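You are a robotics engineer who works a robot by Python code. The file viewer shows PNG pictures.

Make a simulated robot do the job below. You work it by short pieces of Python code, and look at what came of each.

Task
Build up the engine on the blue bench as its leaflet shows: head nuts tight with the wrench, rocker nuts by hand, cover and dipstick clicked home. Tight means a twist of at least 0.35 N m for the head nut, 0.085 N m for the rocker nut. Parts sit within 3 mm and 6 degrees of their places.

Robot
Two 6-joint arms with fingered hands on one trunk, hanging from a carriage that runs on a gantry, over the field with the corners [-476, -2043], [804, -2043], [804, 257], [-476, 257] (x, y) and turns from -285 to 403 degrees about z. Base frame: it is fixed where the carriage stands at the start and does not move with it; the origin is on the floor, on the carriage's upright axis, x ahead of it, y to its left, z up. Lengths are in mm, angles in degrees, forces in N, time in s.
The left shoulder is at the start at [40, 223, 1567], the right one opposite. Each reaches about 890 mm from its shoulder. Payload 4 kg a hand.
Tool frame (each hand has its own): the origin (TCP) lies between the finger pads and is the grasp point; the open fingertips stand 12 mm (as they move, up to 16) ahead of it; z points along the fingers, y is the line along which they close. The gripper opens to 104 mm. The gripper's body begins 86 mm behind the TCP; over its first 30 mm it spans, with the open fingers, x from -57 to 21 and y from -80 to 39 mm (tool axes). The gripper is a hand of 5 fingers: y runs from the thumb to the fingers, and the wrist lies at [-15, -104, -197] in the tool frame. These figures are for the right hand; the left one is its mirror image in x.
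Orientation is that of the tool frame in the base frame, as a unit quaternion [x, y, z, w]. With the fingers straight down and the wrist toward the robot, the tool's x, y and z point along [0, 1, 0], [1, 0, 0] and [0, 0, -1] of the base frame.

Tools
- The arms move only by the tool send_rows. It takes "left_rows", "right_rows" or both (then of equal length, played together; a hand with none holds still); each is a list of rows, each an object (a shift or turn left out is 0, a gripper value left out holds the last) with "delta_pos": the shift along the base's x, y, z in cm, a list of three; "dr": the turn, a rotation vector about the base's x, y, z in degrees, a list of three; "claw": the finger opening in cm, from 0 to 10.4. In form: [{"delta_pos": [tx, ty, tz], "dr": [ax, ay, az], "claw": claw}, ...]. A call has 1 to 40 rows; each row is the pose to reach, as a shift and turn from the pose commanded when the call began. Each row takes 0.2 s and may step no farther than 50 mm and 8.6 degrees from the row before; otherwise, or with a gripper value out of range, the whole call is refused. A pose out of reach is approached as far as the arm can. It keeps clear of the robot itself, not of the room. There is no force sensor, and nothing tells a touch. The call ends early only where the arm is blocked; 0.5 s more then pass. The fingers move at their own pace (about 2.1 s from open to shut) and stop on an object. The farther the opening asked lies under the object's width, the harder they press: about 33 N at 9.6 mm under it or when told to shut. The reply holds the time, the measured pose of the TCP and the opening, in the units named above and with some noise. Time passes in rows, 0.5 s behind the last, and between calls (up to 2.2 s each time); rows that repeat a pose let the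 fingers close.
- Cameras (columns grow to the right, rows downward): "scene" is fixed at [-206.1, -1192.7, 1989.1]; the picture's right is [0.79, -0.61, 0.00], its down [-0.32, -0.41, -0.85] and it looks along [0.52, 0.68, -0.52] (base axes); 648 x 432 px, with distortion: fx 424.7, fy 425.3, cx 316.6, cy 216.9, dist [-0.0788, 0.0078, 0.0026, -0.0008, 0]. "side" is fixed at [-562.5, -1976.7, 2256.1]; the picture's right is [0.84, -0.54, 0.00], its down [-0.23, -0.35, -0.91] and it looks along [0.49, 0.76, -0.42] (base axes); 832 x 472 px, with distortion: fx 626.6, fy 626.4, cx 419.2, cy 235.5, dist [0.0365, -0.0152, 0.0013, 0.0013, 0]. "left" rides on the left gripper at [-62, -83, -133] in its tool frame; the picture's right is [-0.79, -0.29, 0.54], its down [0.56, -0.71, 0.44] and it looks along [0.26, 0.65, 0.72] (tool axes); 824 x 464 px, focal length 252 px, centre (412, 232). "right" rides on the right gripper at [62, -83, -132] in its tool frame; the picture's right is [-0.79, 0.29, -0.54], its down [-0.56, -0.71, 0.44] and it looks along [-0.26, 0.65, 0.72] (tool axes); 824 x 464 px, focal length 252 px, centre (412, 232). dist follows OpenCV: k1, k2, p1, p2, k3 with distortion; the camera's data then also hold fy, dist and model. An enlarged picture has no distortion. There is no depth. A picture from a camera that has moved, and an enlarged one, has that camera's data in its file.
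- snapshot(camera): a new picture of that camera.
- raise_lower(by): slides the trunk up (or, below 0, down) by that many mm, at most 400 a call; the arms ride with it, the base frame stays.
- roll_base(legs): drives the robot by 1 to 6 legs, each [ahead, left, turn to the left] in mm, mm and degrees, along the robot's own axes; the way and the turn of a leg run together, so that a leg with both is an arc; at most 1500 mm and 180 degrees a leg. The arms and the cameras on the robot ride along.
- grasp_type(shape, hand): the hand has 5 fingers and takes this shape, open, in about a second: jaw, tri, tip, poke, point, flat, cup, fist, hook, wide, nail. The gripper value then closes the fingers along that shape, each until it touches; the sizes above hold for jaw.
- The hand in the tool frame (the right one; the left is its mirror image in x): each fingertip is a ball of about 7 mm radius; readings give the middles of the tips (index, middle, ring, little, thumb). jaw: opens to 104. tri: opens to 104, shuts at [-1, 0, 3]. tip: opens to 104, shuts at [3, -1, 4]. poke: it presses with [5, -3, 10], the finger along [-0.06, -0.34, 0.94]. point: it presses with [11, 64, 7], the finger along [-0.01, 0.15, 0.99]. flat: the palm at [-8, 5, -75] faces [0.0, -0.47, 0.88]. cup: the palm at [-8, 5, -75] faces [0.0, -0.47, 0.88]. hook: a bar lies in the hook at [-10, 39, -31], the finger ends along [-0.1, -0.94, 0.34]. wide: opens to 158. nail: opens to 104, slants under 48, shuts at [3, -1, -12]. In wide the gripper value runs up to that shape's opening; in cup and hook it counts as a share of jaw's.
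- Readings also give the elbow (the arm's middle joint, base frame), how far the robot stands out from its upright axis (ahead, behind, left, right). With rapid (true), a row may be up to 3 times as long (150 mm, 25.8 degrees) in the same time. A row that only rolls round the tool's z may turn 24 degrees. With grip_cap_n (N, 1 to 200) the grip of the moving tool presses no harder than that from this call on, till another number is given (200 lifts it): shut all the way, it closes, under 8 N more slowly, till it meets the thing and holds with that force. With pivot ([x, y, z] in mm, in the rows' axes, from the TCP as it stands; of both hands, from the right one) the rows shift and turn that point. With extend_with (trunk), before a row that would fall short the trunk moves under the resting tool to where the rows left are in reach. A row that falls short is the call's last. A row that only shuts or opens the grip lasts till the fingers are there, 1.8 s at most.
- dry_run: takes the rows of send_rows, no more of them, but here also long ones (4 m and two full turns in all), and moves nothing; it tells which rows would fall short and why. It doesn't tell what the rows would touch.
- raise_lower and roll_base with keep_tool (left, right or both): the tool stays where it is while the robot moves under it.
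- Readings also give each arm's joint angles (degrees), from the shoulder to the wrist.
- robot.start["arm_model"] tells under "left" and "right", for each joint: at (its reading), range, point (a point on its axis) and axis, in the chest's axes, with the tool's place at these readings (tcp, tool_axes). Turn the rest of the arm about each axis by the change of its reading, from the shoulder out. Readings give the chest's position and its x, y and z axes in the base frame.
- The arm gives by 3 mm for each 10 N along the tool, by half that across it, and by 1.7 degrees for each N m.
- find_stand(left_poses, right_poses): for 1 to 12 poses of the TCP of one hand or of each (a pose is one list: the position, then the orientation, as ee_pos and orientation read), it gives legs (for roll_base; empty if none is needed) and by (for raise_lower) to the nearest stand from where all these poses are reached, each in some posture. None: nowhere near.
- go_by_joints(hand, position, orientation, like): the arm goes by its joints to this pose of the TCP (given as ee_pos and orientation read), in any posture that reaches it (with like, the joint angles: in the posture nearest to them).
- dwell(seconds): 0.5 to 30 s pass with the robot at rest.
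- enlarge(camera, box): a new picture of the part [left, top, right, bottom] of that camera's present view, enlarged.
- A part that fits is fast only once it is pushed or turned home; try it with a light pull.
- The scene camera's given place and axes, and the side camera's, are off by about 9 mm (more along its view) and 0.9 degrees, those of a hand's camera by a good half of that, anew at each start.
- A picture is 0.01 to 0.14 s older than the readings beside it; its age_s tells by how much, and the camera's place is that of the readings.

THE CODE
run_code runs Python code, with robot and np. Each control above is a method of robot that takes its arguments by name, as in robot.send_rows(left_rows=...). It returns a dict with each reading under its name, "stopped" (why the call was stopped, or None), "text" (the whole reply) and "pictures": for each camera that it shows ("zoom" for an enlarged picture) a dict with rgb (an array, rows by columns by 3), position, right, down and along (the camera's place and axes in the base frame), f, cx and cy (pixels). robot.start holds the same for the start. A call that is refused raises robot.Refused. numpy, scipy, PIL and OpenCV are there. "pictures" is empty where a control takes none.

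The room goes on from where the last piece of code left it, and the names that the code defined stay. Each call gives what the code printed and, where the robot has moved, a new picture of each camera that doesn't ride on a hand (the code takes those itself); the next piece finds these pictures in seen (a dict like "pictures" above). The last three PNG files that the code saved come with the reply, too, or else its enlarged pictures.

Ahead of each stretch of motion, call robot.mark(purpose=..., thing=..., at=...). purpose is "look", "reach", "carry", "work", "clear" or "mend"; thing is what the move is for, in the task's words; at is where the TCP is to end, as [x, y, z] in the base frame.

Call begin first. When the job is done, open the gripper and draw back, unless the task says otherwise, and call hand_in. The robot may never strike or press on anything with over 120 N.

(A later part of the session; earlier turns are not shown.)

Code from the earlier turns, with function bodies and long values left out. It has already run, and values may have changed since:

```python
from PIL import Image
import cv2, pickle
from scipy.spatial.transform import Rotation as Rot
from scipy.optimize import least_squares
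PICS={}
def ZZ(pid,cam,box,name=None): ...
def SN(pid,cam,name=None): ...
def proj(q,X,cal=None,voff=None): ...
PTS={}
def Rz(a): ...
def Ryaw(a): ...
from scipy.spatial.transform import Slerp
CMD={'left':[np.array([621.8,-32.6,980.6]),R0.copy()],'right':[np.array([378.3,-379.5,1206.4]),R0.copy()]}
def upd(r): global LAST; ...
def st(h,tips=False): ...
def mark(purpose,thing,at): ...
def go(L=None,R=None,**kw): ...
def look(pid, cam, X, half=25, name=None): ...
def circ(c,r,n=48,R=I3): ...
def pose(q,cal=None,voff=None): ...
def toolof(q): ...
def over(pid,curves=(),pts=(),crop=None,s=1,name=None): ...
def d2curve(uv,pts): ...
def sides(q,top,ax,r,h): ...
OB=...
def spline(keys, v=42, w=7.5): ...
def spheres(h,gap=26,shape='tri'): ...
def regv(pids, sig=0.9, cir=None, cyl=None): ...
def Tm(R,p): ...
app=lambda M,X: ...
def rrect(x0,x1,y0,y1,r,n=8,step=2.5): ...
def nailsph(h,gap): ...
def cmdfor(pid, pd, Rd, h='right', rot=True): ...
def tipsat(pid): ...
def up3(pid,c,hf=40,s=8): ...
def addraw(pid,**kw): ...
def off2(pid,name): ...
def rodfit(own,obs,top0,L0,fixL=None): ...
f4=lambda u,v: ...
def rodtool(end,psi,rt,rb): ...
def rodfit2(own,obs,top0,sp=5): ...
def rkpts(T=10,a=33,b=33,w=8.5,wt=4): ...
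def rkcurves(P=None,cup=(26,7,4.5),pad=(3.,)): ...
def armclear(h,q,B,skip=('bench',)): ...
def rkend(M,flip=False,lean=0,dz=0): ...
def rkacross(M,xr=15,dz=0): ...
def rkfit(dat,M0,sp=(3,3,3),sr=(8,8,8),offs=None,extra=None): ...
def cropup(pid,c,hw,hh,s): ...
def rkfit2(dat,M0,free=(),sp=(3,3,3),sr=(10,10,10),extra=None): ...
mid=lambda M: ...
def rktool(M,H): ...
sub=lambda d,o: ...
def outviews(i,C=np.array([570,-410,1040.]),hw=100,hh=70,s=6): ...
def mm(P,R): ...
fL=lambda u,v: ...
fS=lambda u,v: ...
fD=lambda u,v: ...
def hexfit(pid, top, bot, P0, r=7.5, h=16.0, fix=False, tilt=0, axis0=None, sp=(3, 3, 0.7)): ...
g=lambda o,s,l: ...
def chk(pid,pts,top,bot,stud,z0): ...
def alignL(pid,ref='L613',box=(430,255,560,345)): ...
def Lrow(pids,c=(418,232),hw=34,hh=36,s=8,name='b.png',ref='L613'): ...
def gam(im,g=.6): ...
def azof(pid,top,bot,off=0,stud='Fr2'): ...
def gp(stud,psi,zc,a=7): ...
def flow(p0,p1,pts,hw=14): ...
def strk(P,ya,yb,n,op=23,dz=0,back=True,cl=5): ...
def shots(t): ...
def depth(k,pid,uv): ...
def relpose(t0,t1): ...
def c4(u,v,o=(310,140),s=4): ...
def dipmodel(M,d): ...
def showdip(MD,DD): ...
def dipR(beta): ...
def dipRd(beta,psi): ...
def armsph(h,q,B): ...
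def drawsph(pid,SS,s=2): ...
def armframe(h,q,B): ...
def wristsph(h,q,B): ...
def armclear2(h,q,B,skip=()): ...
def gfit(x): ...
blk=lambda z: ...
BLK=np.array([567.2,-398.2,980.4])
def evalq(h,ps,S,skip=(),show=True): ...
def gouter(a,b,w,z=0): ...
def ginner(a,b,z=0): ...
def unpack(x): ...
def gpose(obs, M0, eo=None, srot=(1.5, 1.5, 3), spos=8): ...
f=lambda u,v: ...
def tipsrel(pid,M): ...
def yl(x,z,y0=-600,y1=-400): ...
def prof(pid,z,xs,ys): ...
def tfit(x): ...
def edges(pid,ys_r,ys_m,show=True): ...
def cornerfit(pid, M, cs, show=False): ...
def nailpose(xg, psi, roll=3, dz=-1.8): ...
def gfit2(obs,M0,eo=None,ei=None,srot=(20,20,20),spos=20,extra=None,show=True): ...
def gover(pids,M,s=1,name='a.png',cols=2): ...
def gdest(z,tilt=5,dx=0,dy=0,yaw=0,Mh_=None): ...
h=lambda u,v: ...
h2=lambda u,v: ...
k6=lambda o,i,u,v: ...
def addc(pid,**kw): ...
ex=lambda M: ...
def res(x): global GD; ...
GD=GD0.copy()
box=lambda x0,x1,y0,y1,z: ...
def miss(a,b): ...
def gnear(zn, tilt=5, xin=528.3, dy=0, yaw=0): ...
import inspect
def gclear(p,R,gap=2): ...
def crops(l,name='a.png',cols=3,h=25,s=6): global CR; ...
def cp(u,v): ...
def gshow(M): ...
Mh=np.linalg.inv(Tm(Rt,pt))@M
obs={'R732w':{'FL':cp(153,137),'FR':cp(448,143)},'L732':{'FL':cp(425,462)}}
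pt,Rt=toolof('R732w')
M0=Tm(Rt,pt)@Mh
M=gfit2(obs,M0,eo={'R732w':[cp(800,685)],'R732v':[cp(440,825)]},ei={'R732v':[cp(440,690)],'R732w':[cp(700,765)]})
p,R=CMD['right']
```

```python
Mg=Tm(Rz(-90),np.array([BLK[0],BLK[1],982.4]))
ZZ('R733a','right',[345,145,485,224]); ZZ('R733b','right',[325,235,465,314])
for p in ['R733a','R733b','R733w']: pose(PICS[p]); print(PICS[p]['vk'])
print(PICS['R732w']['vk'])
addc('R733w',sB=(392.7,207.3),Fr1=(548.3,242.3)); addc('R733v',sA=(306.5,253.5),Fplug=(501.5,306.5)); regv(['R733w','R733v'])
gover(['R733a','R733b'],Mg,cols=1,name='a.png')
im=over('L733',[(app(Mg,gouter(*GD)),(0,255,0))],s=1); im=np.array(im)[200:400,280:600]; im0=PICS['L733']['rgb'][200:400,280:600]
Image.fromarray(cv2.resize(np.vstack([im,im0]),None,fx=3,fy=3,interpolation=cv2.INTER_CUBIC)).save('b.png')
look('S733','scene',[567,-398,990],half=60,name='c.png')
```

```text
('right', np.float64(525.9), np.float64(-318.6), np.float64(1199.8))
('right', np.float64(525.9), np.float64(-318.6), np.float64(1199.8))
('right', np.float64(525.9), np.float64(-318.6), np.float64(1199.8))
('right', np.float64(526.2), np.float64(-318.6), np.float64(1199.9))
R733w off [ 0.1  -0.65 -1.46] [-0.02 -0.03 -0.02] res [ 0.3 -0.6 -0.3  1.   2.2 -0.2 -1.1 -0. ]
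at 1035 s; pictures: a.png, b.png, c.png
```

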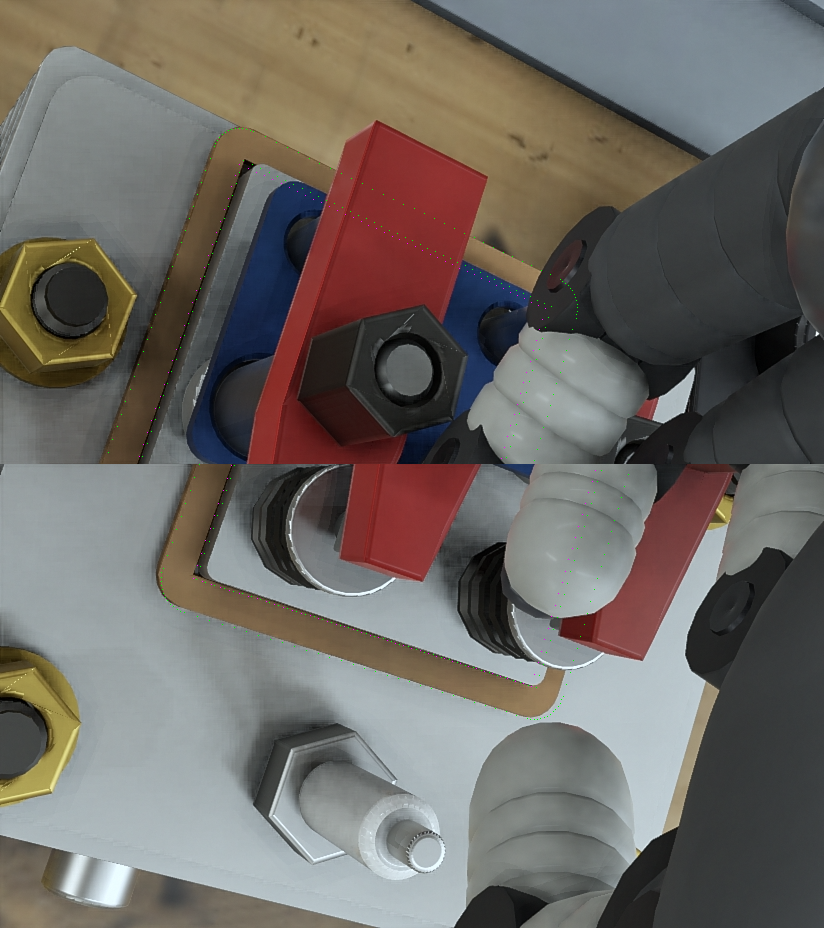

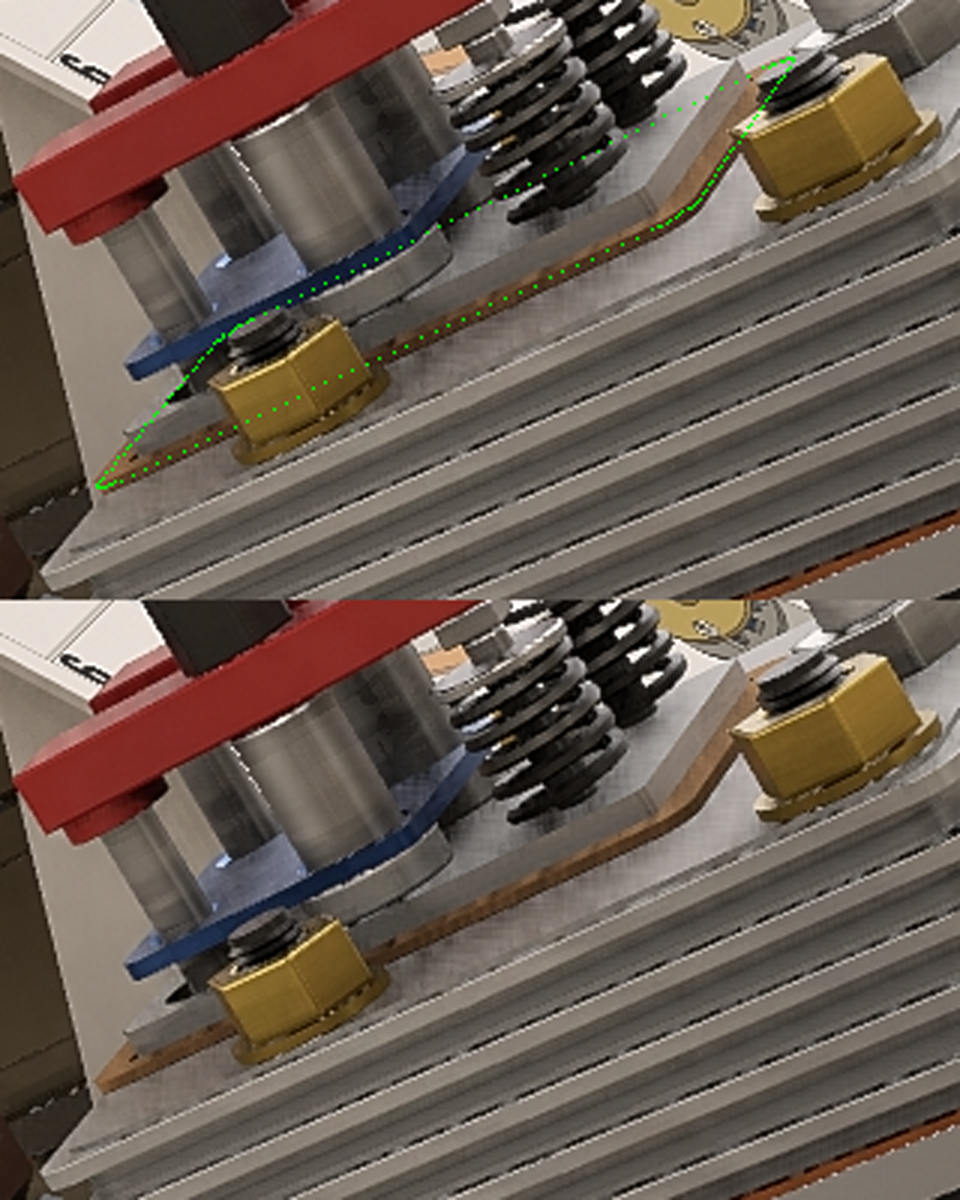

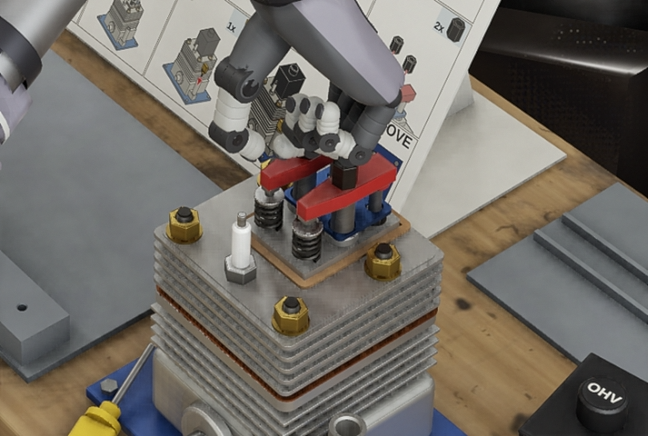

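```python
for k,o in OB.items(): print(k,o)
KN=np.array([660.7,-548.5,906.4])
for psi in (24,12,0,-12,-24):
    print('psi',psi)
    ps=[(np.array([KN[0],KN[1],z]),Ryaw(psi),None) for z in (1000,900,1050)]+[(np.array([BLK[0],BLK[1],z]),Ryaw(psi-12),None) for z in (1135,1059)]
    evalq('right',ps,spheres('right',30,'tri'),skip=('cover',))
```

```text
bench ('b', (651.5, -350, 794.4), (241.5, 450, 26), 0)
engine ('b', (549, -398, 903), (64, 64, 77.4), 0)
crank ('c', (455, -397, 855), (490, -397, 855), 20)
tube ('c', (515, -483, 830), (515, -483, 912), 10)
sA ('c', (502, -349.8, 930), (502, -349.8, 991), 5)
sB ('c', (573.6, -349.8, 930), (573.6, -349.8, 991), 5)
sC ('c', (573.7, -445.2, 930), (573.7, -445.2, 991), 5)
sD ('c', (502, -445.2, 930), (502, -445.2, 991), 5)
holder ('b', (467.3, -174, 836), (19.7, 77.5, 11.3), 0)
cover ('b', (661.2, -548.4, 854), (41.3, 32, 33.6), 12.3)
leaflet ('l', (686, -324, 90, 823, 1090))
leaflet2 ('l', (695, -1300, -822, 823, 1086))
truck ('b', (1480, -1000, 760), (487, 610, 285), 0)
handle ('c', (955, -430, 950), (950, -560, 955), 9)
post ('c', (990, -350, 800), (990, -350, 2000), 25)
block ('b', (567.3, -397.8, 983.4), (38, 28.3, 3), 0)
v1 ('c', (np.float64(539.9136758416897), np.float64(-381.0029743785203), np.float64(985.4)), (np.float64(539.9136758416897), np.float64(-381.0029743785203), np.float64(1005.4)), 9.5)
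pd1 ('c', (np.float64(567.6136758416898), np.float64(-381.0029743785203), np.float64(985.4)), (np.float64(567.6136758416898), np.float64(-381.0029743785203), np.float64(1014.4)), 7)
rs1 ('c', (np.float64(567.6136758416898), np.float64(-381.0029743785203), np.float64(1010.4)), (np.float64(567.6136758416898), np.float64(-381.0029743785203), np.float64(1040.4)), 4)
v2 ('c', (np.float64(539.9136758416897), np.float64(-415.0029743785203), np.float64(985.4)), (np.float64(539.9136758416897), np.float64(-415.0029743785203), np.float64(1005.4)), 9.5)
pd2 ('c', (np.float64(567.6136758416898), np.float64(-415.0029743785203), np.float64(985.4)), (np.float64(567.6136758416898), np.float64(-415.0029743785203), np.float64(1014.4)), 7)
rs2 ('c', (np.float64(567.6136758416898), np.float64(-415.0029743785203), np.float64(1010.4)), (np.float64(567.6136758416898), np.float64(-415.0029743785203), np.float64(1040.4)), 4)
plug ('c', (np.float64(504.01367584168975), np.float64(-398.0029743785203), np.float64(985.4)), (np.float64(504.01367584168975), np.float64(-398.0029743785203), np.float64(1020.4)), 6)
plughex ('c', (np.float64(504.01367584168975), np.float64(-398.0029743785203), np.float64(978.4)), (np.float64(504.01367584168975), np.float64(-398.0029743785203), np.float64(979.4)), 11)
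nD ('c', (np.float64(501.01367584168975), np.float64(-446.0029743785203), np.float64(980.4)), (np.float64(501.01367584168975), np.float64(-446.0029743785203), np.float64(985.4)), 10.5)
nC ('c', (np.float64(573.0136758416897), np.float64(-446.0029743785203), np.float64(980.4)), (np.float64(573.0136758416897), np.float64(-446.0029743785203), np.float64(985.4)), 10.5)
nA ('c', (np.float64(501.01367584168975), np.float64(-350.0029743785203), np.float64(980.4)), (np.float64(501.01367584168975), np.float64(-350.0029743785203), np.float64(985.4)), 10.5)
knob ('c', (660.7, -548.5, 880), (660.7, -548.5, 896), 13.5)
gplate ('b', (579.8, -397.8, 994), (22, 26, 1.5), 0)
rod2 ('c', (594, -415, 990), (594, -415.5, 1012.5), 4)
rod1 ('c', (594, -381, 990), (594, -381.5, 1012.5), 4)
rk2 ('b', (567.8, -414.6, 1024.5), (33, 8.5, 5.2), 0)
rk1 ('b', (567.8, -380.7, 1024.5), (33, 8.5, 5.2), 0)
rn2 ('c', (567.8, -414.6, 1030), (567.8, -414.6, 1038), 8.1)
rn1 ('c', (567.8, -380.7, 1030), (567.8, -380.7, 1038), 8.1)
matR ('b', (817, -580, 823), (66.7, 210, 3), 0)
rail1 ('b', (794.7, -580, 830), (1.95, 195, 4.1), 0)
rail2 ('b', (822.85, -580, 830), (1.95, 195, 4.1), 0)
psi 24
[ 661. -548. 1000.] 24 m 22 step 52 81.3 knob (158.0, 'rn2') [  5.  39.   0.  80.  55. -53. -26.]
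[ 661. -548.  900.] 24 m 28 step 26 0.7 knob (104.0, 'rn2') [ 14.  31.   0.  55.  58. -45. -47.]
[ 661. -548. 1050.] 24 m 18 step 34 107.9 engine (196.0, 'rn2') [  2.  45.   0.  89.  56. -56. -19.]
[ 567. -398. 1135.] 12 m 10 step 41 79.1 rn1 (245.0, 'plug') [-10.  31.   0. 130.  22. -79.  17.]
[ 567. -398. 1059.] 12 m 21 step 10 10.4 rn1 (182.0, 'plug') [-12.  23.   0. 119.  17. -68.   9.]
min margin 10.2 max step 52 min clear 0.7 arm 104
psi 12
[ 661. -548. 1000.] 12 m 23 step 53 81.3 knob (137.0, 'rn2') [  2.  37.   0.  84.  42. -50.  -9.]
[ 661. -548.  900.] 12 m 29 step 24 0.7 knob (76.0, 'rn2') [ 10.  29.   0.  60.  46. -39. -26.]
[ 661. -548. 1050.] 12 m 20 step 32 107.5 engine (177.0, 'rn2') [  0.  43.   0.  92.  44. -55.  -2.]
[ 567. -398. 1135.] 0 m 11 step 38 79.7 rn2 (235.0, 'plug') [ -8.  22.   0. 129.  10. -84.  22.]
[ 567. -398. 1059.] 0 m 21 step 13 12.6 rn2 (181.0, 'plug') [-11.  16.   0. 119.   6. -71.  18.]
min margin 10.5 max step 53 min clear 0.7 arm 76
psi 0
[ 661. -548. 1000.] 0 m 25 step 53 81.3 knob (118.0, 'rn2') [  1.  34.   0.  85.  29. -51.   9.]
[ 661. -548.  900.] 0 m 27 step 23 0.7 knob (52.0, 'rn2') [  8.  26.   0.  62.  30. -37.  -5.]
[ 661. -548. 1050.] 0 m 22 step 31 103.8 engine (160.0, 'rn2') [ -1.  39.   0.  94.  31. -56.  14.]
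[ 567. -398. 1135.] -12 m 12 step 34 79.0 rn2 (229.0, 'plug') [ -5.  14.   0. 128.  -2. -89.  26.]
[ 567. -398. 1059.] -12 m 22 step 15 10.0 rn2 (179.0, 'rk1') [-10.  11.   0. 118.  -5. -74.  26.]
min margin 12.1 max step 53 min clear 0.7 arm 52
psi -12
[ 661. -548. 1000.] -12 m 27 step 51 79.4 engine (101.0, 'rn2') [  2.  31.   0.  85.  17. -53.  24.]
[ 661. -548.  900.] -12 m 26 step 23 0.7 knob (32.0, 'rn2') [  8.  23.   0.  62.  14. -36.  17.]
[ 661. -548. 1050.] -12 m 24 step 32 100.4 engine (145.0, 'rn2') [  0.  36.   0.  94.  19. -60.  28.]
[ 567. -398. 1135.] -24 m 15 step 33 78.3 rn2 (227.0, 'plug') [ -3.   7.   0. 125. -14. -92.  31.]
[ 567. -398. 1059.] -24 m 18 step 15 7.5 rn2 (176.0, 'rk1') [ -8.   5.   0. 115. -16. -77.  35.]
min margin 14.6 max step 51 min clear 0.7 arm 32
psi -24
[ 661. -548. 1000.] -24 m 30 step 47 74.4 engine (87.0, 'rn2') [  3.  28.   0.  85.   6. -57.  38.]
[ 661. -548.  900.] -24 m 28 step 24 0.7 knob (14.0, 'rn2') [  8.  21.   0.  61.  -0. -38.  36.]
[ 661. -548. 1050.] -24 m 27 step 33 97.5 engine (133.0, 'rn2') [  2.  32.   0.  93.   9. -65.  39.]
[ 567. -398. 1135.] -36 m 15 step 33 77.8 rn2 (226.0, 'plug') [ -0.   2.   0. 122. -24. -94.  38.]
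[ 567. -398. 1059.] -36 m 14 step 14 5.3 rn2 (173.0, 'rn1') [ -6.   1.   0. 112. -25. -80.  44.]
min margin 14.3 max step 47 min clear 0.7 arm 14
at 1035 s; pictures: none, as the robot has not moved
```

```python
look('S734','scene',[660,-548,865],half=60,name='a.png'); look('D734','side',[660,-548,865],half=60,name='b.png')
ks=[k for k in PICS if k.startswith('R72') or k.startswith('R73')]; print(ks)
q=PICS['R730']; Image.fromarray(cv2.resize(q['rgb'][20:210,40:360],None,fx=4,fy=4,interpolation=cv2.INTER_CUBIC)).save('c.png')
```

```text
['R720', 'R720u', 'R721', 'R721u', 'R721w', 'R722', 'R722u', 'R724', 'R724u', 'R724w', 'R725', 'R725u', 'R725w', 'R726', 'R726u', 'R726w', 'R726v', 'R730', 'R730w', 'R731', 'R731w', 'R731v', 'R732', 'R732w', 'R732v', 'R733', 'R733w', 'R733v', 'R733a', 'R733b']
at 1035 s; pictures: a.png, b.png, c.png
```

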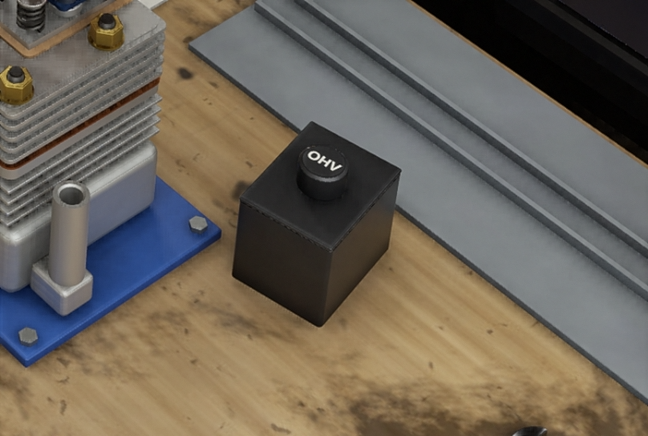

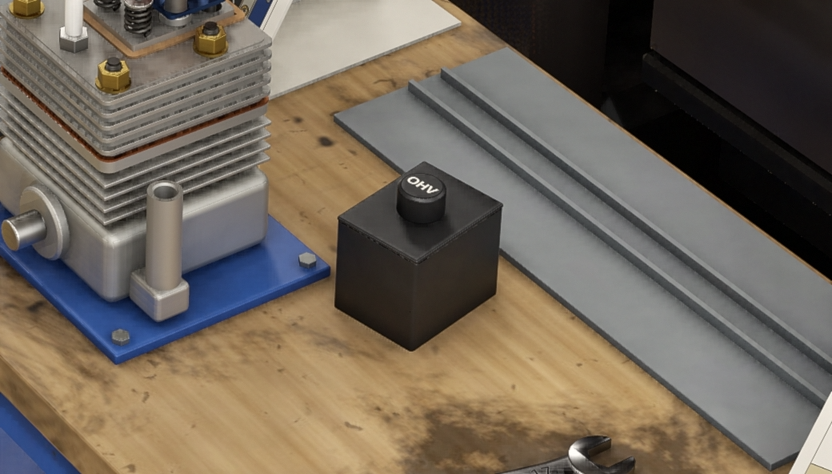

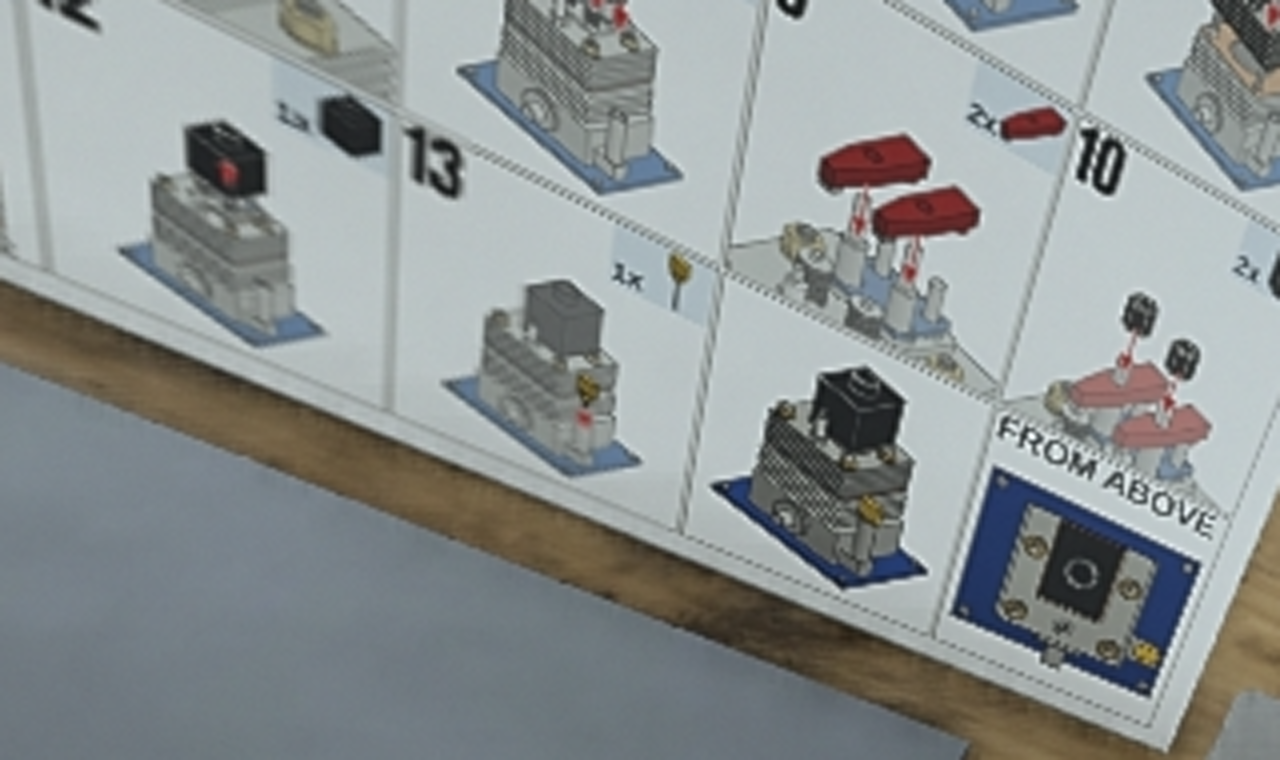

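```python
p,R=CMD['right']; Rk=Ryaw(12)
Rm=Slerp([0,1],Rot.from_matrix([R,Rk]))
keys=[(p,R),(p+[2,-4,24],Rm(.12).as_matrix()),(np.array([575,-470,1075.]),Rm(.6).as_matrix()),(np.array([645,-538,1020.]),Rm(.95).as_matrix()),(np.array([KN[0],KN[1],975.]),Rk)]
rows=spline(keys,v=30,w=6); o=evalq('right',rows,nailsph('right',14))
assert o[:,2].min()>1.5 and o[:,3].min()>40 and o[:,0].min()>8
mark('reach','cover',[KN[0],KN[1],900])
r=go(R=rows,cap=200)
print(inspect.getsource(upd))
upd(robot.grasp_type(shape='tri',hand='right')); st('right',True)
SN('R735','right','a.png'); look('R735z','right',[660,-548,870],half=60,name='b.png')
```

```text
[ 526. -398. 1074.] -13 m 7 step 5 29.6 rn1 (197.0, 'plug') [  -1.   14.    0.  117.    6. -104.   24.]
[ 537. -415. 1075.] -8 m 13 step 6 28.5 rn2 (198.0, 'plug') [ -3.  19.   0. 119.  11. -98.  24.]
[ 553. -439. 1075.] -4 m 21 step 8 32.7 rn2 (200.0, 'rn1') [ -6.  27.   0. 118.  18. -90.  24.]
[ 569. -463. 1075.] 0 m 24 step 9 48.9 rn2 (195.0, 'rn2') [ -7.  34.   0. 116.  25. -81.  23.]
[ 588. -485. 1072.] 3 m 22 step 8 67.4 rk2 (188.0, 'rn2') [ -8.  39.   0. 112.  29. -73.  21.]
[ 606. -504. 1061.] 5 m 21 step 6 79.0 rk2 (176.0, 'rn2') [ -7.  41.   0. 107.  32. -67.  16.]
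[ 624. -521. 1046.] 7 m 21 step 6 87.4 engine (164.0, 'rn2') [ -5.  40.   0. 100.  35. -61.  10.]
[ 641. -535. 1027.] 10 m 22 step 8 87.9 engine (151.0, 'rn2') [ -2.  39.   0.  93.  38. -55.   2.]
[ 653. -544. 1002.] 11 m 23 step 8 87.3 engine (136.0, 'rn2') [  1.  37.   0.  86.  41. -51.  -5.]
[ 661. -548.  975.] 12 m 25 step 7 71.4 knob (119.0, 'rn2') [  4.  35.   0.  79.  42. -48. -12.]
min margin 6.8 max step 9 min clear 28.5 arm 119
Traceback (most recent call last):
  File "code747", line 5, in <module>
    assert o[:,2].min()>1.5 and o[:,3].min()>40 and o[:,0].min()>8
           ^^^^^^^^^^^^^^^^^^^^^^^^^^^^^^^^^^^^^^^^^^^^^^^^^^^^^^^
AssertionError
at 1035 s; pictures: none, as the robot has not moved
```

```python
keys=[(p,R),(p+[2,-5,17],Rm(.2).as_matrix()),(np.array([575,-470,1066.]),Rm(.65).as_matrix()),(np.array([645,-538,1016.]),Rm(.95).as_matrix()),(np.array([KN[0],KN[1],970.]),Rk)]
rows=spline(keys,v=28,w=6); o=evalq('right',rows,nailsph('right',14))
assert o[:,2].min()>5 and o[:,3].min()>40 and o[:,0].min()>7
mark('reach','cover',[KN[0],KN[1],900])
r=go(R=rows,cap=200)
upd(robot.grasp_type(shape='tri',hand='right')); st('right',True)
SN('R735','right','a.png'); look('R735z','right',[660,-548,870],half=60,name='b.png')
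```

```text
[ 525. -397. 1065.] -12 m 9 step 5 21.6 rn1 (193.0, 'plug') [  -2.   13.    0.  117.    5. -102.   23.]
[ 531. -408. 1067.] -7 m 15 step 6 23.4 rn2 (196.0, 'plug') [ -5.  17.   0. 119.  10. -96.  22.]
[ 546. -430. 1067.] -4 m 22 step 7 22.1 rn2 (195.0, 'rn1') [ -7.  24.   0. 118.  16. -89.  23.]
[ 561. -452. 1066.] 0 m 24 step 7 33.5 rn2 (191.0, 'rn2') [ -8.  31.   0. 116.  22. -82.  23.]
[ 577. -473. 1066.] 3 m 24 step 8 52.5 rn2 (184.0, 'rn2') [ -9.  36.   0. 114.  27. -74.  21.]
[ 595. -492. 1060.] 5 m 22 step 6 66.2 rk2 (176.0, 'rn2') [ -8.  39.   0. 109.  30. -68.  18.]
[ 612. -509. 1050.] 7 m 21 step 5 80.1 rk2 (166.0, 'rn2') [ -7.  40.   0. 104.  33. -63.  13.]
[ 628. -524. 1036.] 8 m 22 step 6 83.1 engine (156.0, 'rn2') [ -4.  40.   0.  98.  36. -59.   7.]
[ 644. -537. 1018.] 10 m 22 step 7 86.0 engine (145.0, 'rn2') [ -2.  39.   0.  91.  39. -54.  -0.]
[ 654. -545.  995.] 11 m 24 step 7 85.8 engine (131.0, 'rn2') [  1.  37.   0.  84.  41. -51.  -7.]
[ 661. -548.  970.] 12 m 25 step 7 66.5 knob (115.0, 'rn2') [  4.  34.   0.  78.  42. -47. -13.]
min margin 9.1 max step 8 min clear 21.6 arm 115
right t 1037.5 pos [ 658.6 -547.4  972.8] yaw 11.9 err [-2.1  1.1  2.8] [-0.25  0.06 -0.14] gap 13.9 q [4, 34, 0, 79, 42, -48, -12]
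right t 1038.4 pos [ 658.9 -547.4  971.6] yaw 11.8 err [-1.8  1.1  1.6] [-0.25  0.06 -0.23] gap 94.5 q [4, 34, 0, 78, 42, -48, -12]
   tips [[10.8, 58.4, 2.5], [-9.4, 53.8, 3.8], [-26.3, -6.9, -55.8], [-42.4, -8.3, -62.0], [0.5, -58.8, 2.2]]
at 1038 s; pictures: scene, side, a.png, b.png
```

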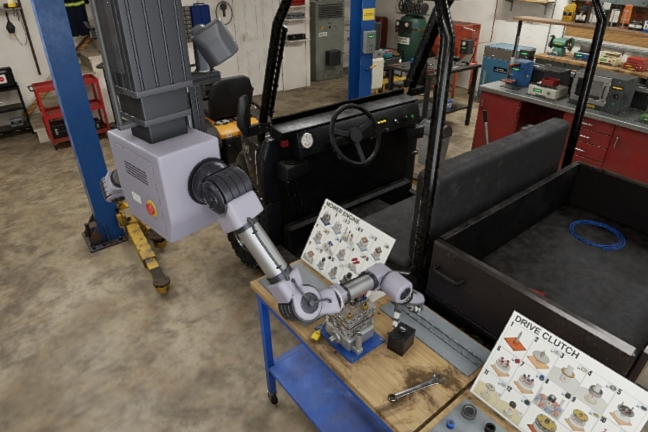

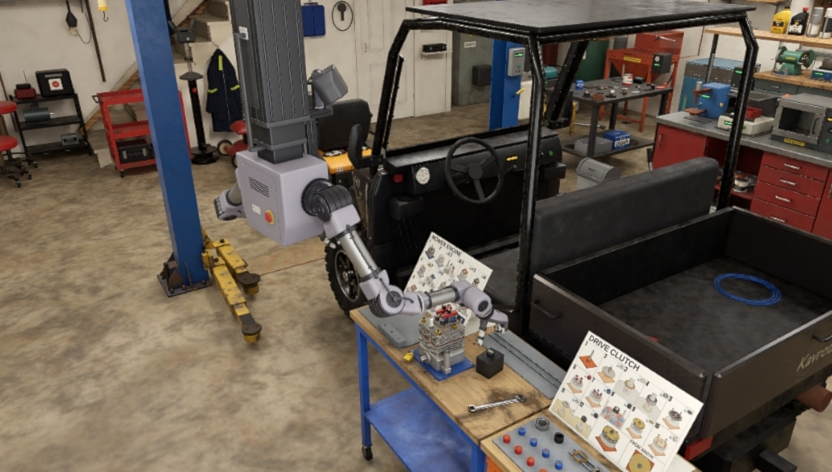

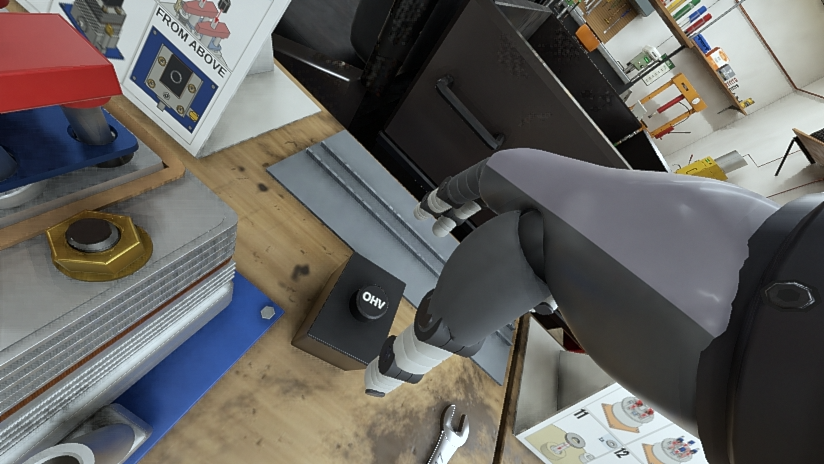

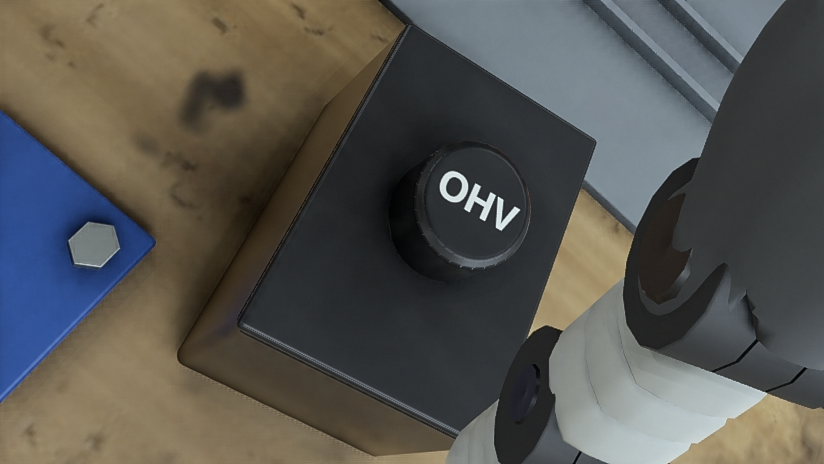

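```python
print({k:np.round(v,1).tolist() for k,v in PTS.items()})
ZZ('R735c','right',[20,190,160,269],'b.png')
q=PICS['R735z']; Image.fromarray((255*(q['rgb']/255.)**.55).astype(np.uint8)).resize((1648,928),Image.BICUBIC).save('a.png')
```

```text
{'B1': [543.2, -212.4, 842.7], 'B2': [595.4, -231.2, 842.6], 'HH': [466.3, -228.7, 847.8], 'K1': [592.0, -153.7, 840.1], 'K2': [696.2, -385.2, 834.6], 'N1': [545.8, 66.9, 837.6], 'N2': [550.5, 1.7, 838.5], 'N3': [525.6, -152.1, 837.3], 'N4': [429.6, -96.8, 832.1], 'P1': [466.5, -119.0, 899.7], 'P2': [466.2, -174.0, 899.7], 'T1': [491.0, -89.4, 846.7], 'V1': [424.2, 52.1, 839.4], 'V2': [559.5, -64.6, 845.7], 'bBL': [620.1, -305.9, 831.5], 'bBR': [620.0, -491.1, 832.3], 'bFL': [478.3, -305.1, 832.0], 'bFR': [478.1, -491.2, 832.4], 'h1': [593.8, -381.4, 934.7], 'knob': [660.6, -548.9, 906.3], 'sA': [501.2, -350.5, 996.4], 'sB': [573.0, -350.2, 996.5], 'sC': [573.1, -446.3, 996.4], 'sD': [501.1, -445.8, 996.2], 'tube': [513.7, -483.9, 920.5], 'g1': [770.2, -573.1, 835.7], 'g2': [866.2, -565.7, 835.7], 'g3': [871.5, -637.4, 835.2], 'g4': [775.8, -644.6, 835.5], 'g5': [808.3, -663.4, 835.7], 'g6': [842.1, -661.0, 835.7], 'gp2': [755.5, -541.7, 831.5], 'gp3': [788.5, -534.5, 836.8], 'gp4': [783.5, -509.3, 835.5], 'hdBR': [549.9, -639.9, 864.2], 'hdFL': [457.6, -563.3, 864.5], 'hdFR': [479.7, -656.5, 864.1], 'plug': [471.7, -609.4, 909.7], 'ring': [471.3, -707.3, 831.7], 'rs1': [529.6, -578.4, 928.1], 'rs2': [537.4, -611.3, 928.2], 'vs1': [502.6, -584.3, 897.8], 'vs2': [510.5, -617.3, 897.7], 'hdBL': [527.8, -546.7, 865.0], 'lfBL': [681.9, 87.1, 828.2], 'lfBR': [686.9, -325.5, 825.8], 'lfTL': [832.5, 92.4, 1086.8], 'lfTR': [837.9, -325.8, 1085.9], 'T2': [655.3, -344.6, 839.7], 'cbC': [573.1, -445.7, 934.3], 'cbA': [501.5, -350.3, 934.3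], 'h2': [594.0, -414.9, 934.3], 'cvBL': [694.7, -509.3, 887.3], 'cvBR': [707.9, -571.0, 888.7], 'cvFL': [614.1, -526.1, 886.3], 'cvFR': [627.6, -588.7, 886.7], 'gp1': [750.7, -516.6, 829.9], 'prh1': [555.0, -571.7, 870.3], 'prh2': [563.0, -604.9, 870.3], 'tp2': [587.7, -415.7, 956.3], 'tp1': [594.0, -381.2, 946.7], 'Eh2': [592.7, -416.6, 987.0], 'Epin': [594.2, -399.6, 991.9], 'Eplug': [503.1, -398.5, 1025.7], 'Er1': [567.3, -381.9, 1044.3], 'Er2': [567.2, -415.8, 1044.3], 'Ev1': [539.1, -381.6, 1013.7], 'Ev2': [539.1, -415.7, 1013.7], 'Fv1': [539.6, -380.5, 1013.7], 'Fv2': [539.7, -414.6, 1013.7], 'Fr1': [567.8, -381.2, 1044.0], 'Fr2': [567.8, -415.2, 1044.0], 'Fplug': [503.7, -397.3, 1025.7], 'Fh2': [593.3, -415.5, 987.0], 'Fpin': [594.8, -398.4, 991.9], 'wtipL': [665.4, -728.3, 827.4], 'wtipR': [667.1, -745.9, 827.3], 'winL': [647.2, -730.0, 827.6], 'winR': [648.9, -747.6, 827.5], 'rodT': [467.6, -172.5, 899.2], 'rodB': [466.9, -173.3, 847.2], 'H1': [594.1, -381.8, 995.5], 'H2': [593.6, -415.1, 995.6], 'rodT1': [466.7, -117.7, 899.2], 'rodB1': [465.8, -118.4, 847.0], 'gBL': [887.8, -454.5, 828.0], 'gBR': [871.4, -530.6, 830.3], 'gFR': [815.2, -518.3, 837.9], 'gFL': [831.6, -442.1, 835.6]}
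at 1038 s; pictures: b.png, a.png
```

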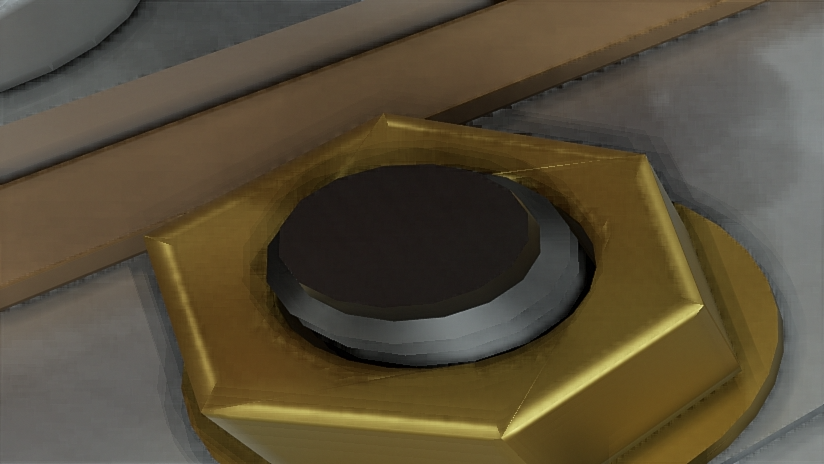

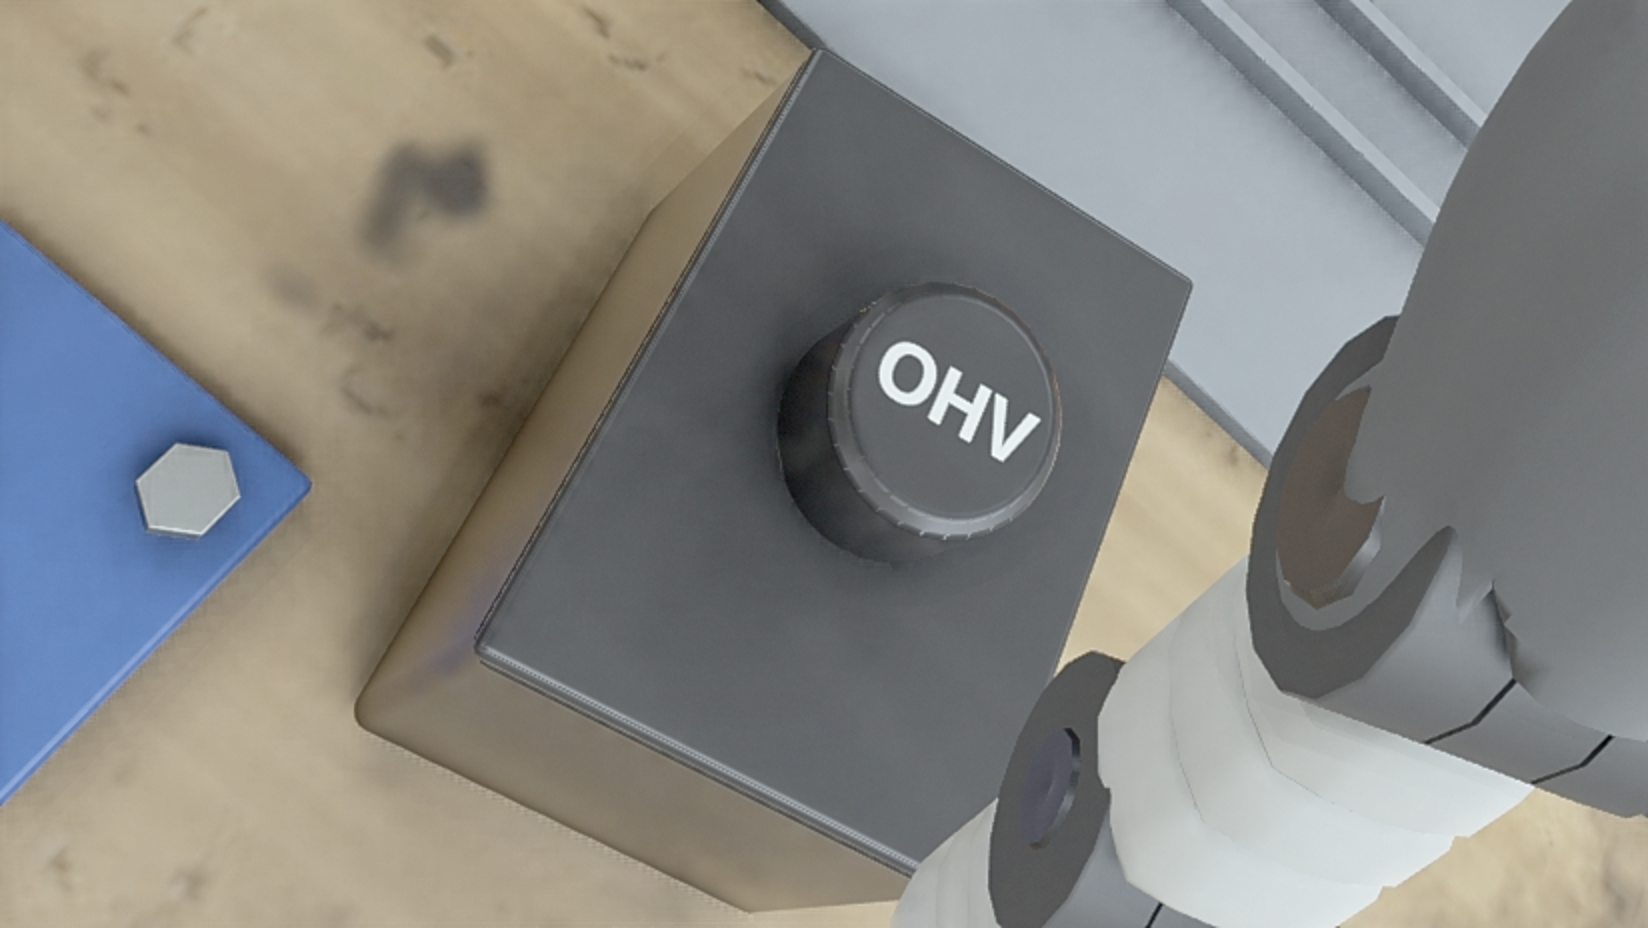

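```python
addc('R735z',bBR=(188.5/2,489/2)); addc('R735c',sC=(404,236))
regv(['R735z','R735c'],sig=1.5)
def edge(pid,a,b,n=8,w=4,pol=0,g=.55):
    # strongest gradient across the segment a-b (continuous coords)
    from scipy.ndimage import map_coordinates
    I=(PICS[pid]['rgb']/255.)**g; a=np.array(a,float);b=np.array(b,float); d=(b-a)/np.linalg.norm(b-a); nn=np.array([-d[1],d[0]]); out=[]
    t=np.linspace(-w,w,8*w+1)
    for s in np.linspace(0,1,n):
        c=a+(b-a)*s; pr=np.zeros((len(t),3))
        for k in range(-3,4):
            P=c+k*d+t[:,None]*nn-.5
            pr+=np.stack([map_coordinates(I[:,:,j],[P[:,1],P[:,0]],order=1,mode='nearest') for j in range(3)],1)
        gr=np.gradient(pr,axis=0); m=np.linalg.norm(gr,axis=1) if pol==0 else pol*gr.sum(1)
        m=np.convolve(m,np.ones(5)/5,'same'); out.append(c+t[np.argmax(m)]*nn)
    return np.array(out)
E={'far':edge('R735z',(420,31),(588,136)),'right':edge('R735z',(592,155),(533,325)),'bl':edge('R735z',(320,114),(186,340)),'bn':edge('R735z',(194,369),(365,452))}
for k,v in E.items(): print(k,v.round(1).tolist())
```

```text
R735z off [0.24 0.99 0.11] [ 0.02 -0.01  0.  ] res [-0.  -0.1 -0.   0. ]
far [[421.2, 29.1], [445.1, 44.3], [469.1, 59.3], [492.9, 74.5], [516.8, 89.7], [540.7, 104.9], [564.7, 119.9], [588.5, 135.2]]
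right [[592.5, 155.2], [583.8, 179.4], [575.1, 203.6], [566.5, 227.8], [557.8, 252.0], [549.1, 276.2], [540.5, 300.4], [531.8, 324.6]]
bl [[320.0, 114.0], [300.6, 146.2], [281.3, 178.3], [263.4, 211.4], [242.6, 242.6], [223.2, 274.8], [203.9, 306.9], [184.5, 339.1]]
bn [[193.3, 370.3], [217.9, 382.0], [242.3, 393.8], [266.8, 405.5], [291.3, 417.3], [315.8, 429.0], [340.4, 440.6], [364.8, 452.4]]
at 1038 s; pictures: none, as the robot has not moved
```

```python
crops([('R735z',(245,322)),('R735z',(409,30)),('R735z',(590,143)),('R735z',(185,357)),('R735z',(440,428)),('R735z',(328,107))],s=6)
im=np.array(Image.open('a.png')); Image.fromarray(gam(im,.55)).save('a.png')
```

```text
R735z [220 297]
R735z [384   5]
R735z [565 118]
R735z [160 332]
R735z [415 403]
R735z [303  82]
at 1038 s; pictures: a.png
```

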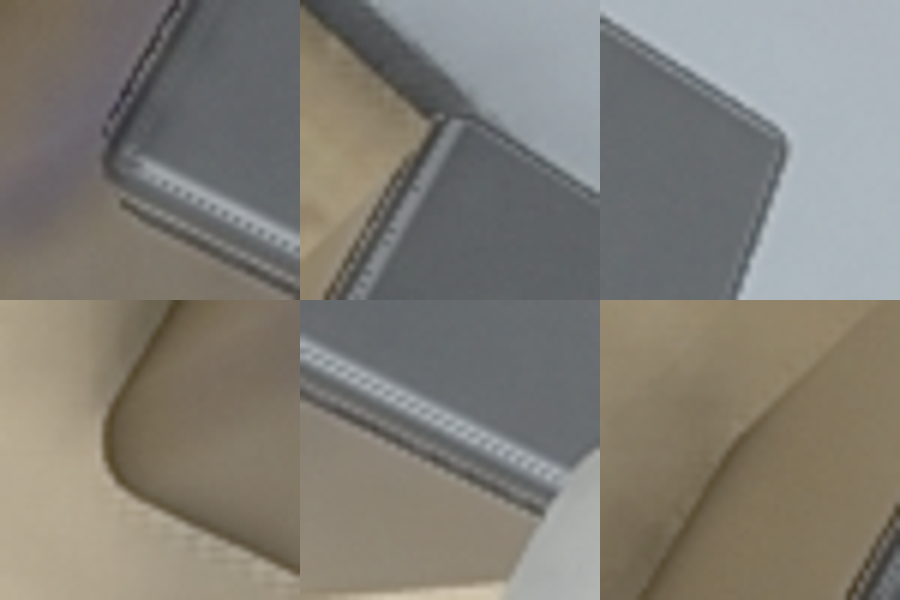

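```python
wn=np.array([cp(125,203),cp(280,287),cp(305,397),cp(535,511)]); wl=np.array([cp(110,120),cp(175,5),cp(333,285),cp(400,172)])
vs=np.array([cp(760,420),cp(860,315),cp(380,592),cp(490,583)])
kt=np.array([(945,282),(1010,305),(1050,360),(1062,425),(1045,485),(905,290)])/2.
kb=np.array([(778,430),(790,495),(830,545),(785,385)])/2.
def cbox(a,b,z,r=0.):
    if r<=0: return ginner(a,b,z)
    P,_=rrect(-a,a,-b,b,r,n=10,step=2.); return np.c_[np.r_[P,P[:1]],np.full(len(P)+1,z)]
def vsil(pid,M,a,b,r,sx,sy,h):
    X=app(M,np.array([sx*(a-r),sy*(b-r),h/2])); return [proj(pid,c) for c in sides(pid,X,M[:3,2],r,h)]
def res(x):
    cx,cy,yw,a,b,h,r,t,kr,kh,kx,ky=x; M=Tm(Rz(yw),np.array([cx,cy,820.4])); P=lambda C:proj('R735z',app(M,C))
    o=[d2curve(P(cbox(a-.25,b-.25,h-.25)),np.r_[E['far'],E['right']]),d2curve(P(cbox(a,b,0,r)),np.r_[np.delete(E['bl'],3,0),E['bn'],[cp(104,440),cp(120,485)]]),d2curve(P(cbox(a,b,h-t)),np.r_[wn,wl])]
    for (sx,sy),pts in [((1,1),vs[:2]),((-1,-1),vs[2:])]:
        s=[d2curve(c,pts) for c in vsil('R735z',M,a,b,r,sx,sy,h)]; o.append(np.where(np.abs(s[0])<np.abs(s[1]),s[0],s[1]))
    o.append(d2curve(P(circ([kx,ky,h+kh-1],kr,90)),kt)); o.append(d2curve(P(circ([kx,ky,h],kr,90)),kb))
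    o.append([(t-2.5)/1,kx/.3,ky/.3,(h-67)/3,(kh-19)/3]); return np.concatenate(o)
s=least_squares(res,[661,-548.5,12,41,32,67,3,2.5,13,19,0,0]); print(s.x.round(2)); print(np.sqrt(np.diag(np.linalg.inv(s.jac.T@s.jac))).round(2)); print(s.fun.round(1))
cx,cy,yw,ca,cb,ch,cr,ct,kr,kh,_,_=s.x; Mc0=Tm(Rz(yw),np.array([cx,cy,820.4]))
def ccur(M): return [app(M,cbox(ca,cb,0,cr)),app(M,cbox(ca,cb,ch)),app(M,circ([0,0,ch+kh-1],kr)),app(M,circ([0,0,ch],kr))]
ims=[cv2.resize(gam(np.array(over(p,ccur(Mc0)))),(824,464)) for p in ['R735z','S734','D734']]; Image.fromarray(np.vstack(ims)).save('a.png')
```

```text
[ 663.51 -549.83   12.27   43.75   33.6    60.13    0.89   -2.48   14.93   19.72    0.18   -0.1 ]
[0.32 0.15 0.09 0.27 0.2  0.9  0.1  0.85 0.21 0.85 0.19 0.19]
[ 0.7  0.4  0.3  0.1 -0.2 -0.5 -0.5 -0.8 -0.4 -0.6 -0.8 -1.1 -1.3 -1.5 -1.8 -2.  -0.6 -0.3  0.   0.7  1.   1.3  1.6  0.5  0.6  1.   1.2  1.5  1.7  1.8  2.2
 -0.4 -0.7 -2.5 -1.2  0.3  0.6  0.3  0.3 -1.9 -2.4 -0.2  0.7  0.6 10.9  0.3  0.6 -0.6 -0.4  0.5 -0.2 -1.1 -0.7  0.5  1.  -5.   0.6 -0.3 -2.3  0.2]
at 1038 s; pictures: a.png
```

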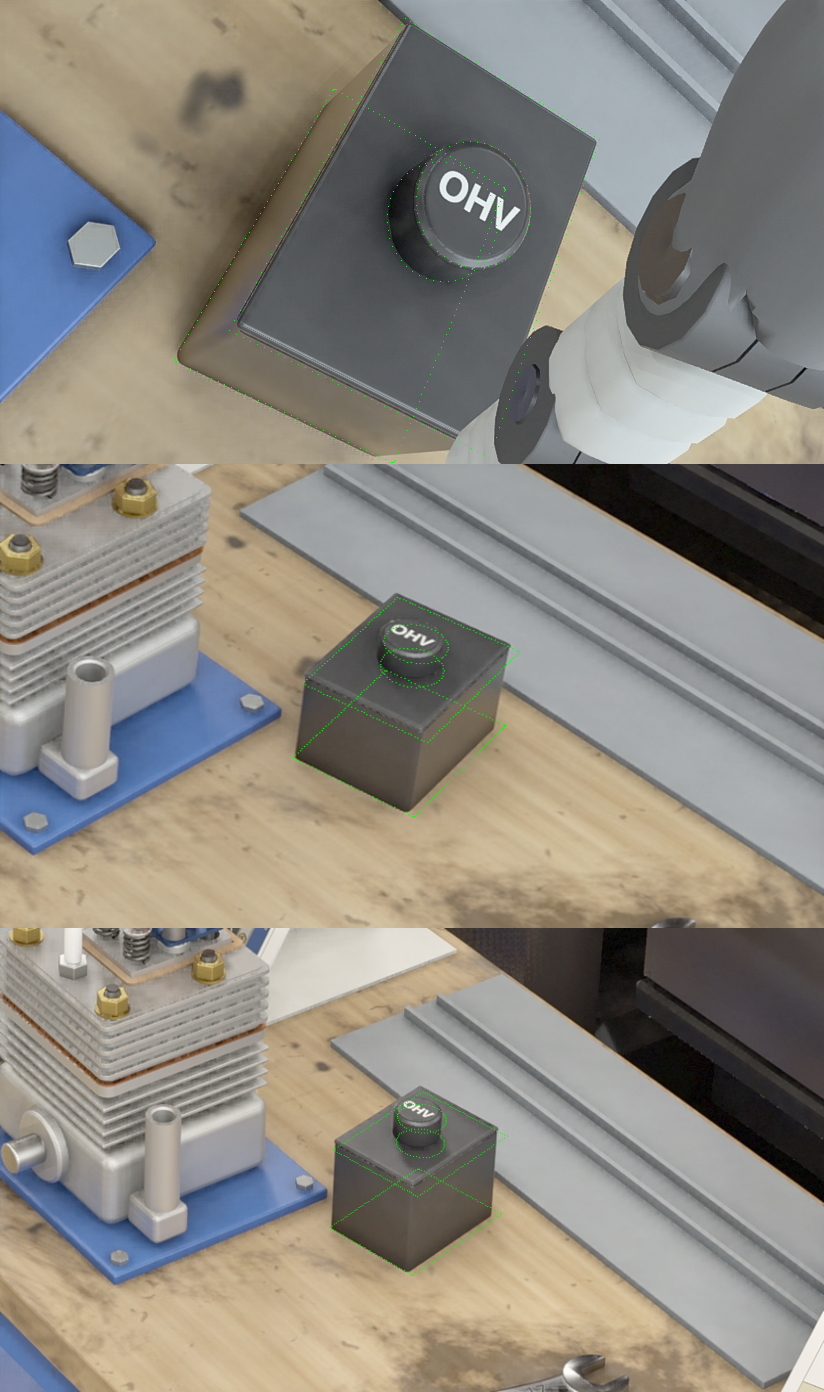

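```python
def vsil(pid,M,a,b,r,sx,sy,h):
    X=app(M,np.array([sx*(a-r),sy*(b-r),h])); return [proj(pid,c) for c in sides(pid,X,M[:3,2],r,h)]
s=least_squares(res,[661,-548.5,12,41,32,67,3,2.5,13,19,0,0]); print(s.x.round(2)); print(np.sqrt(np.diag(np.linalg.inv(s.jac.T@s.jac))).round(2)); print(s.fun.round(1))
cx,cy,yw,ca,cb,ch,cr,ct,kr,kh,_,_=s.x; Mc0=Tm(Rz(yw),np.array([cx,cy,820.4]))
ims=[cv2.resize(gam(np.array(over(p,ccur(Mc0)))),(824,464)) for p in ['R735z','S734','D734']]; Image.fromarray(np.vstack(ims)).save('a.png')
```

```text
[ 660.92 -548.51   11.77   41.82   31.85   67.13    3.31    2.38   14.67   18.19   -0.11   -0.05]
[0.26 0.13 0.1  0.22 0.17 0.73 0.42 0.74 0.2  0.83 0.19 0.19]
[-0.  -0.1  0.1  0.  -0.  -0.1  0.1  0.1  0.   0.   0.   0.  -0.  -0.  -0.  -0.   0.1  0.1  0.1  0.1  0.1  0.1  0.1  0.  -0.1  0.  -0.1  0.1 -0.1 -0.2 -0.1
  0.  -0.  -0.6  0.4  0.3  0.1 -0.2 -0.1  0.  -0.3 -0.4  0.6  0.1  0.   0.1  0.7 -0.4 -0.3  0.1 -0.7 -0.8 -0.3  0.7  1.  -0.1 -0.4 -0.2  0.  -0.3]
at 1038 s; pictures: a.png
```

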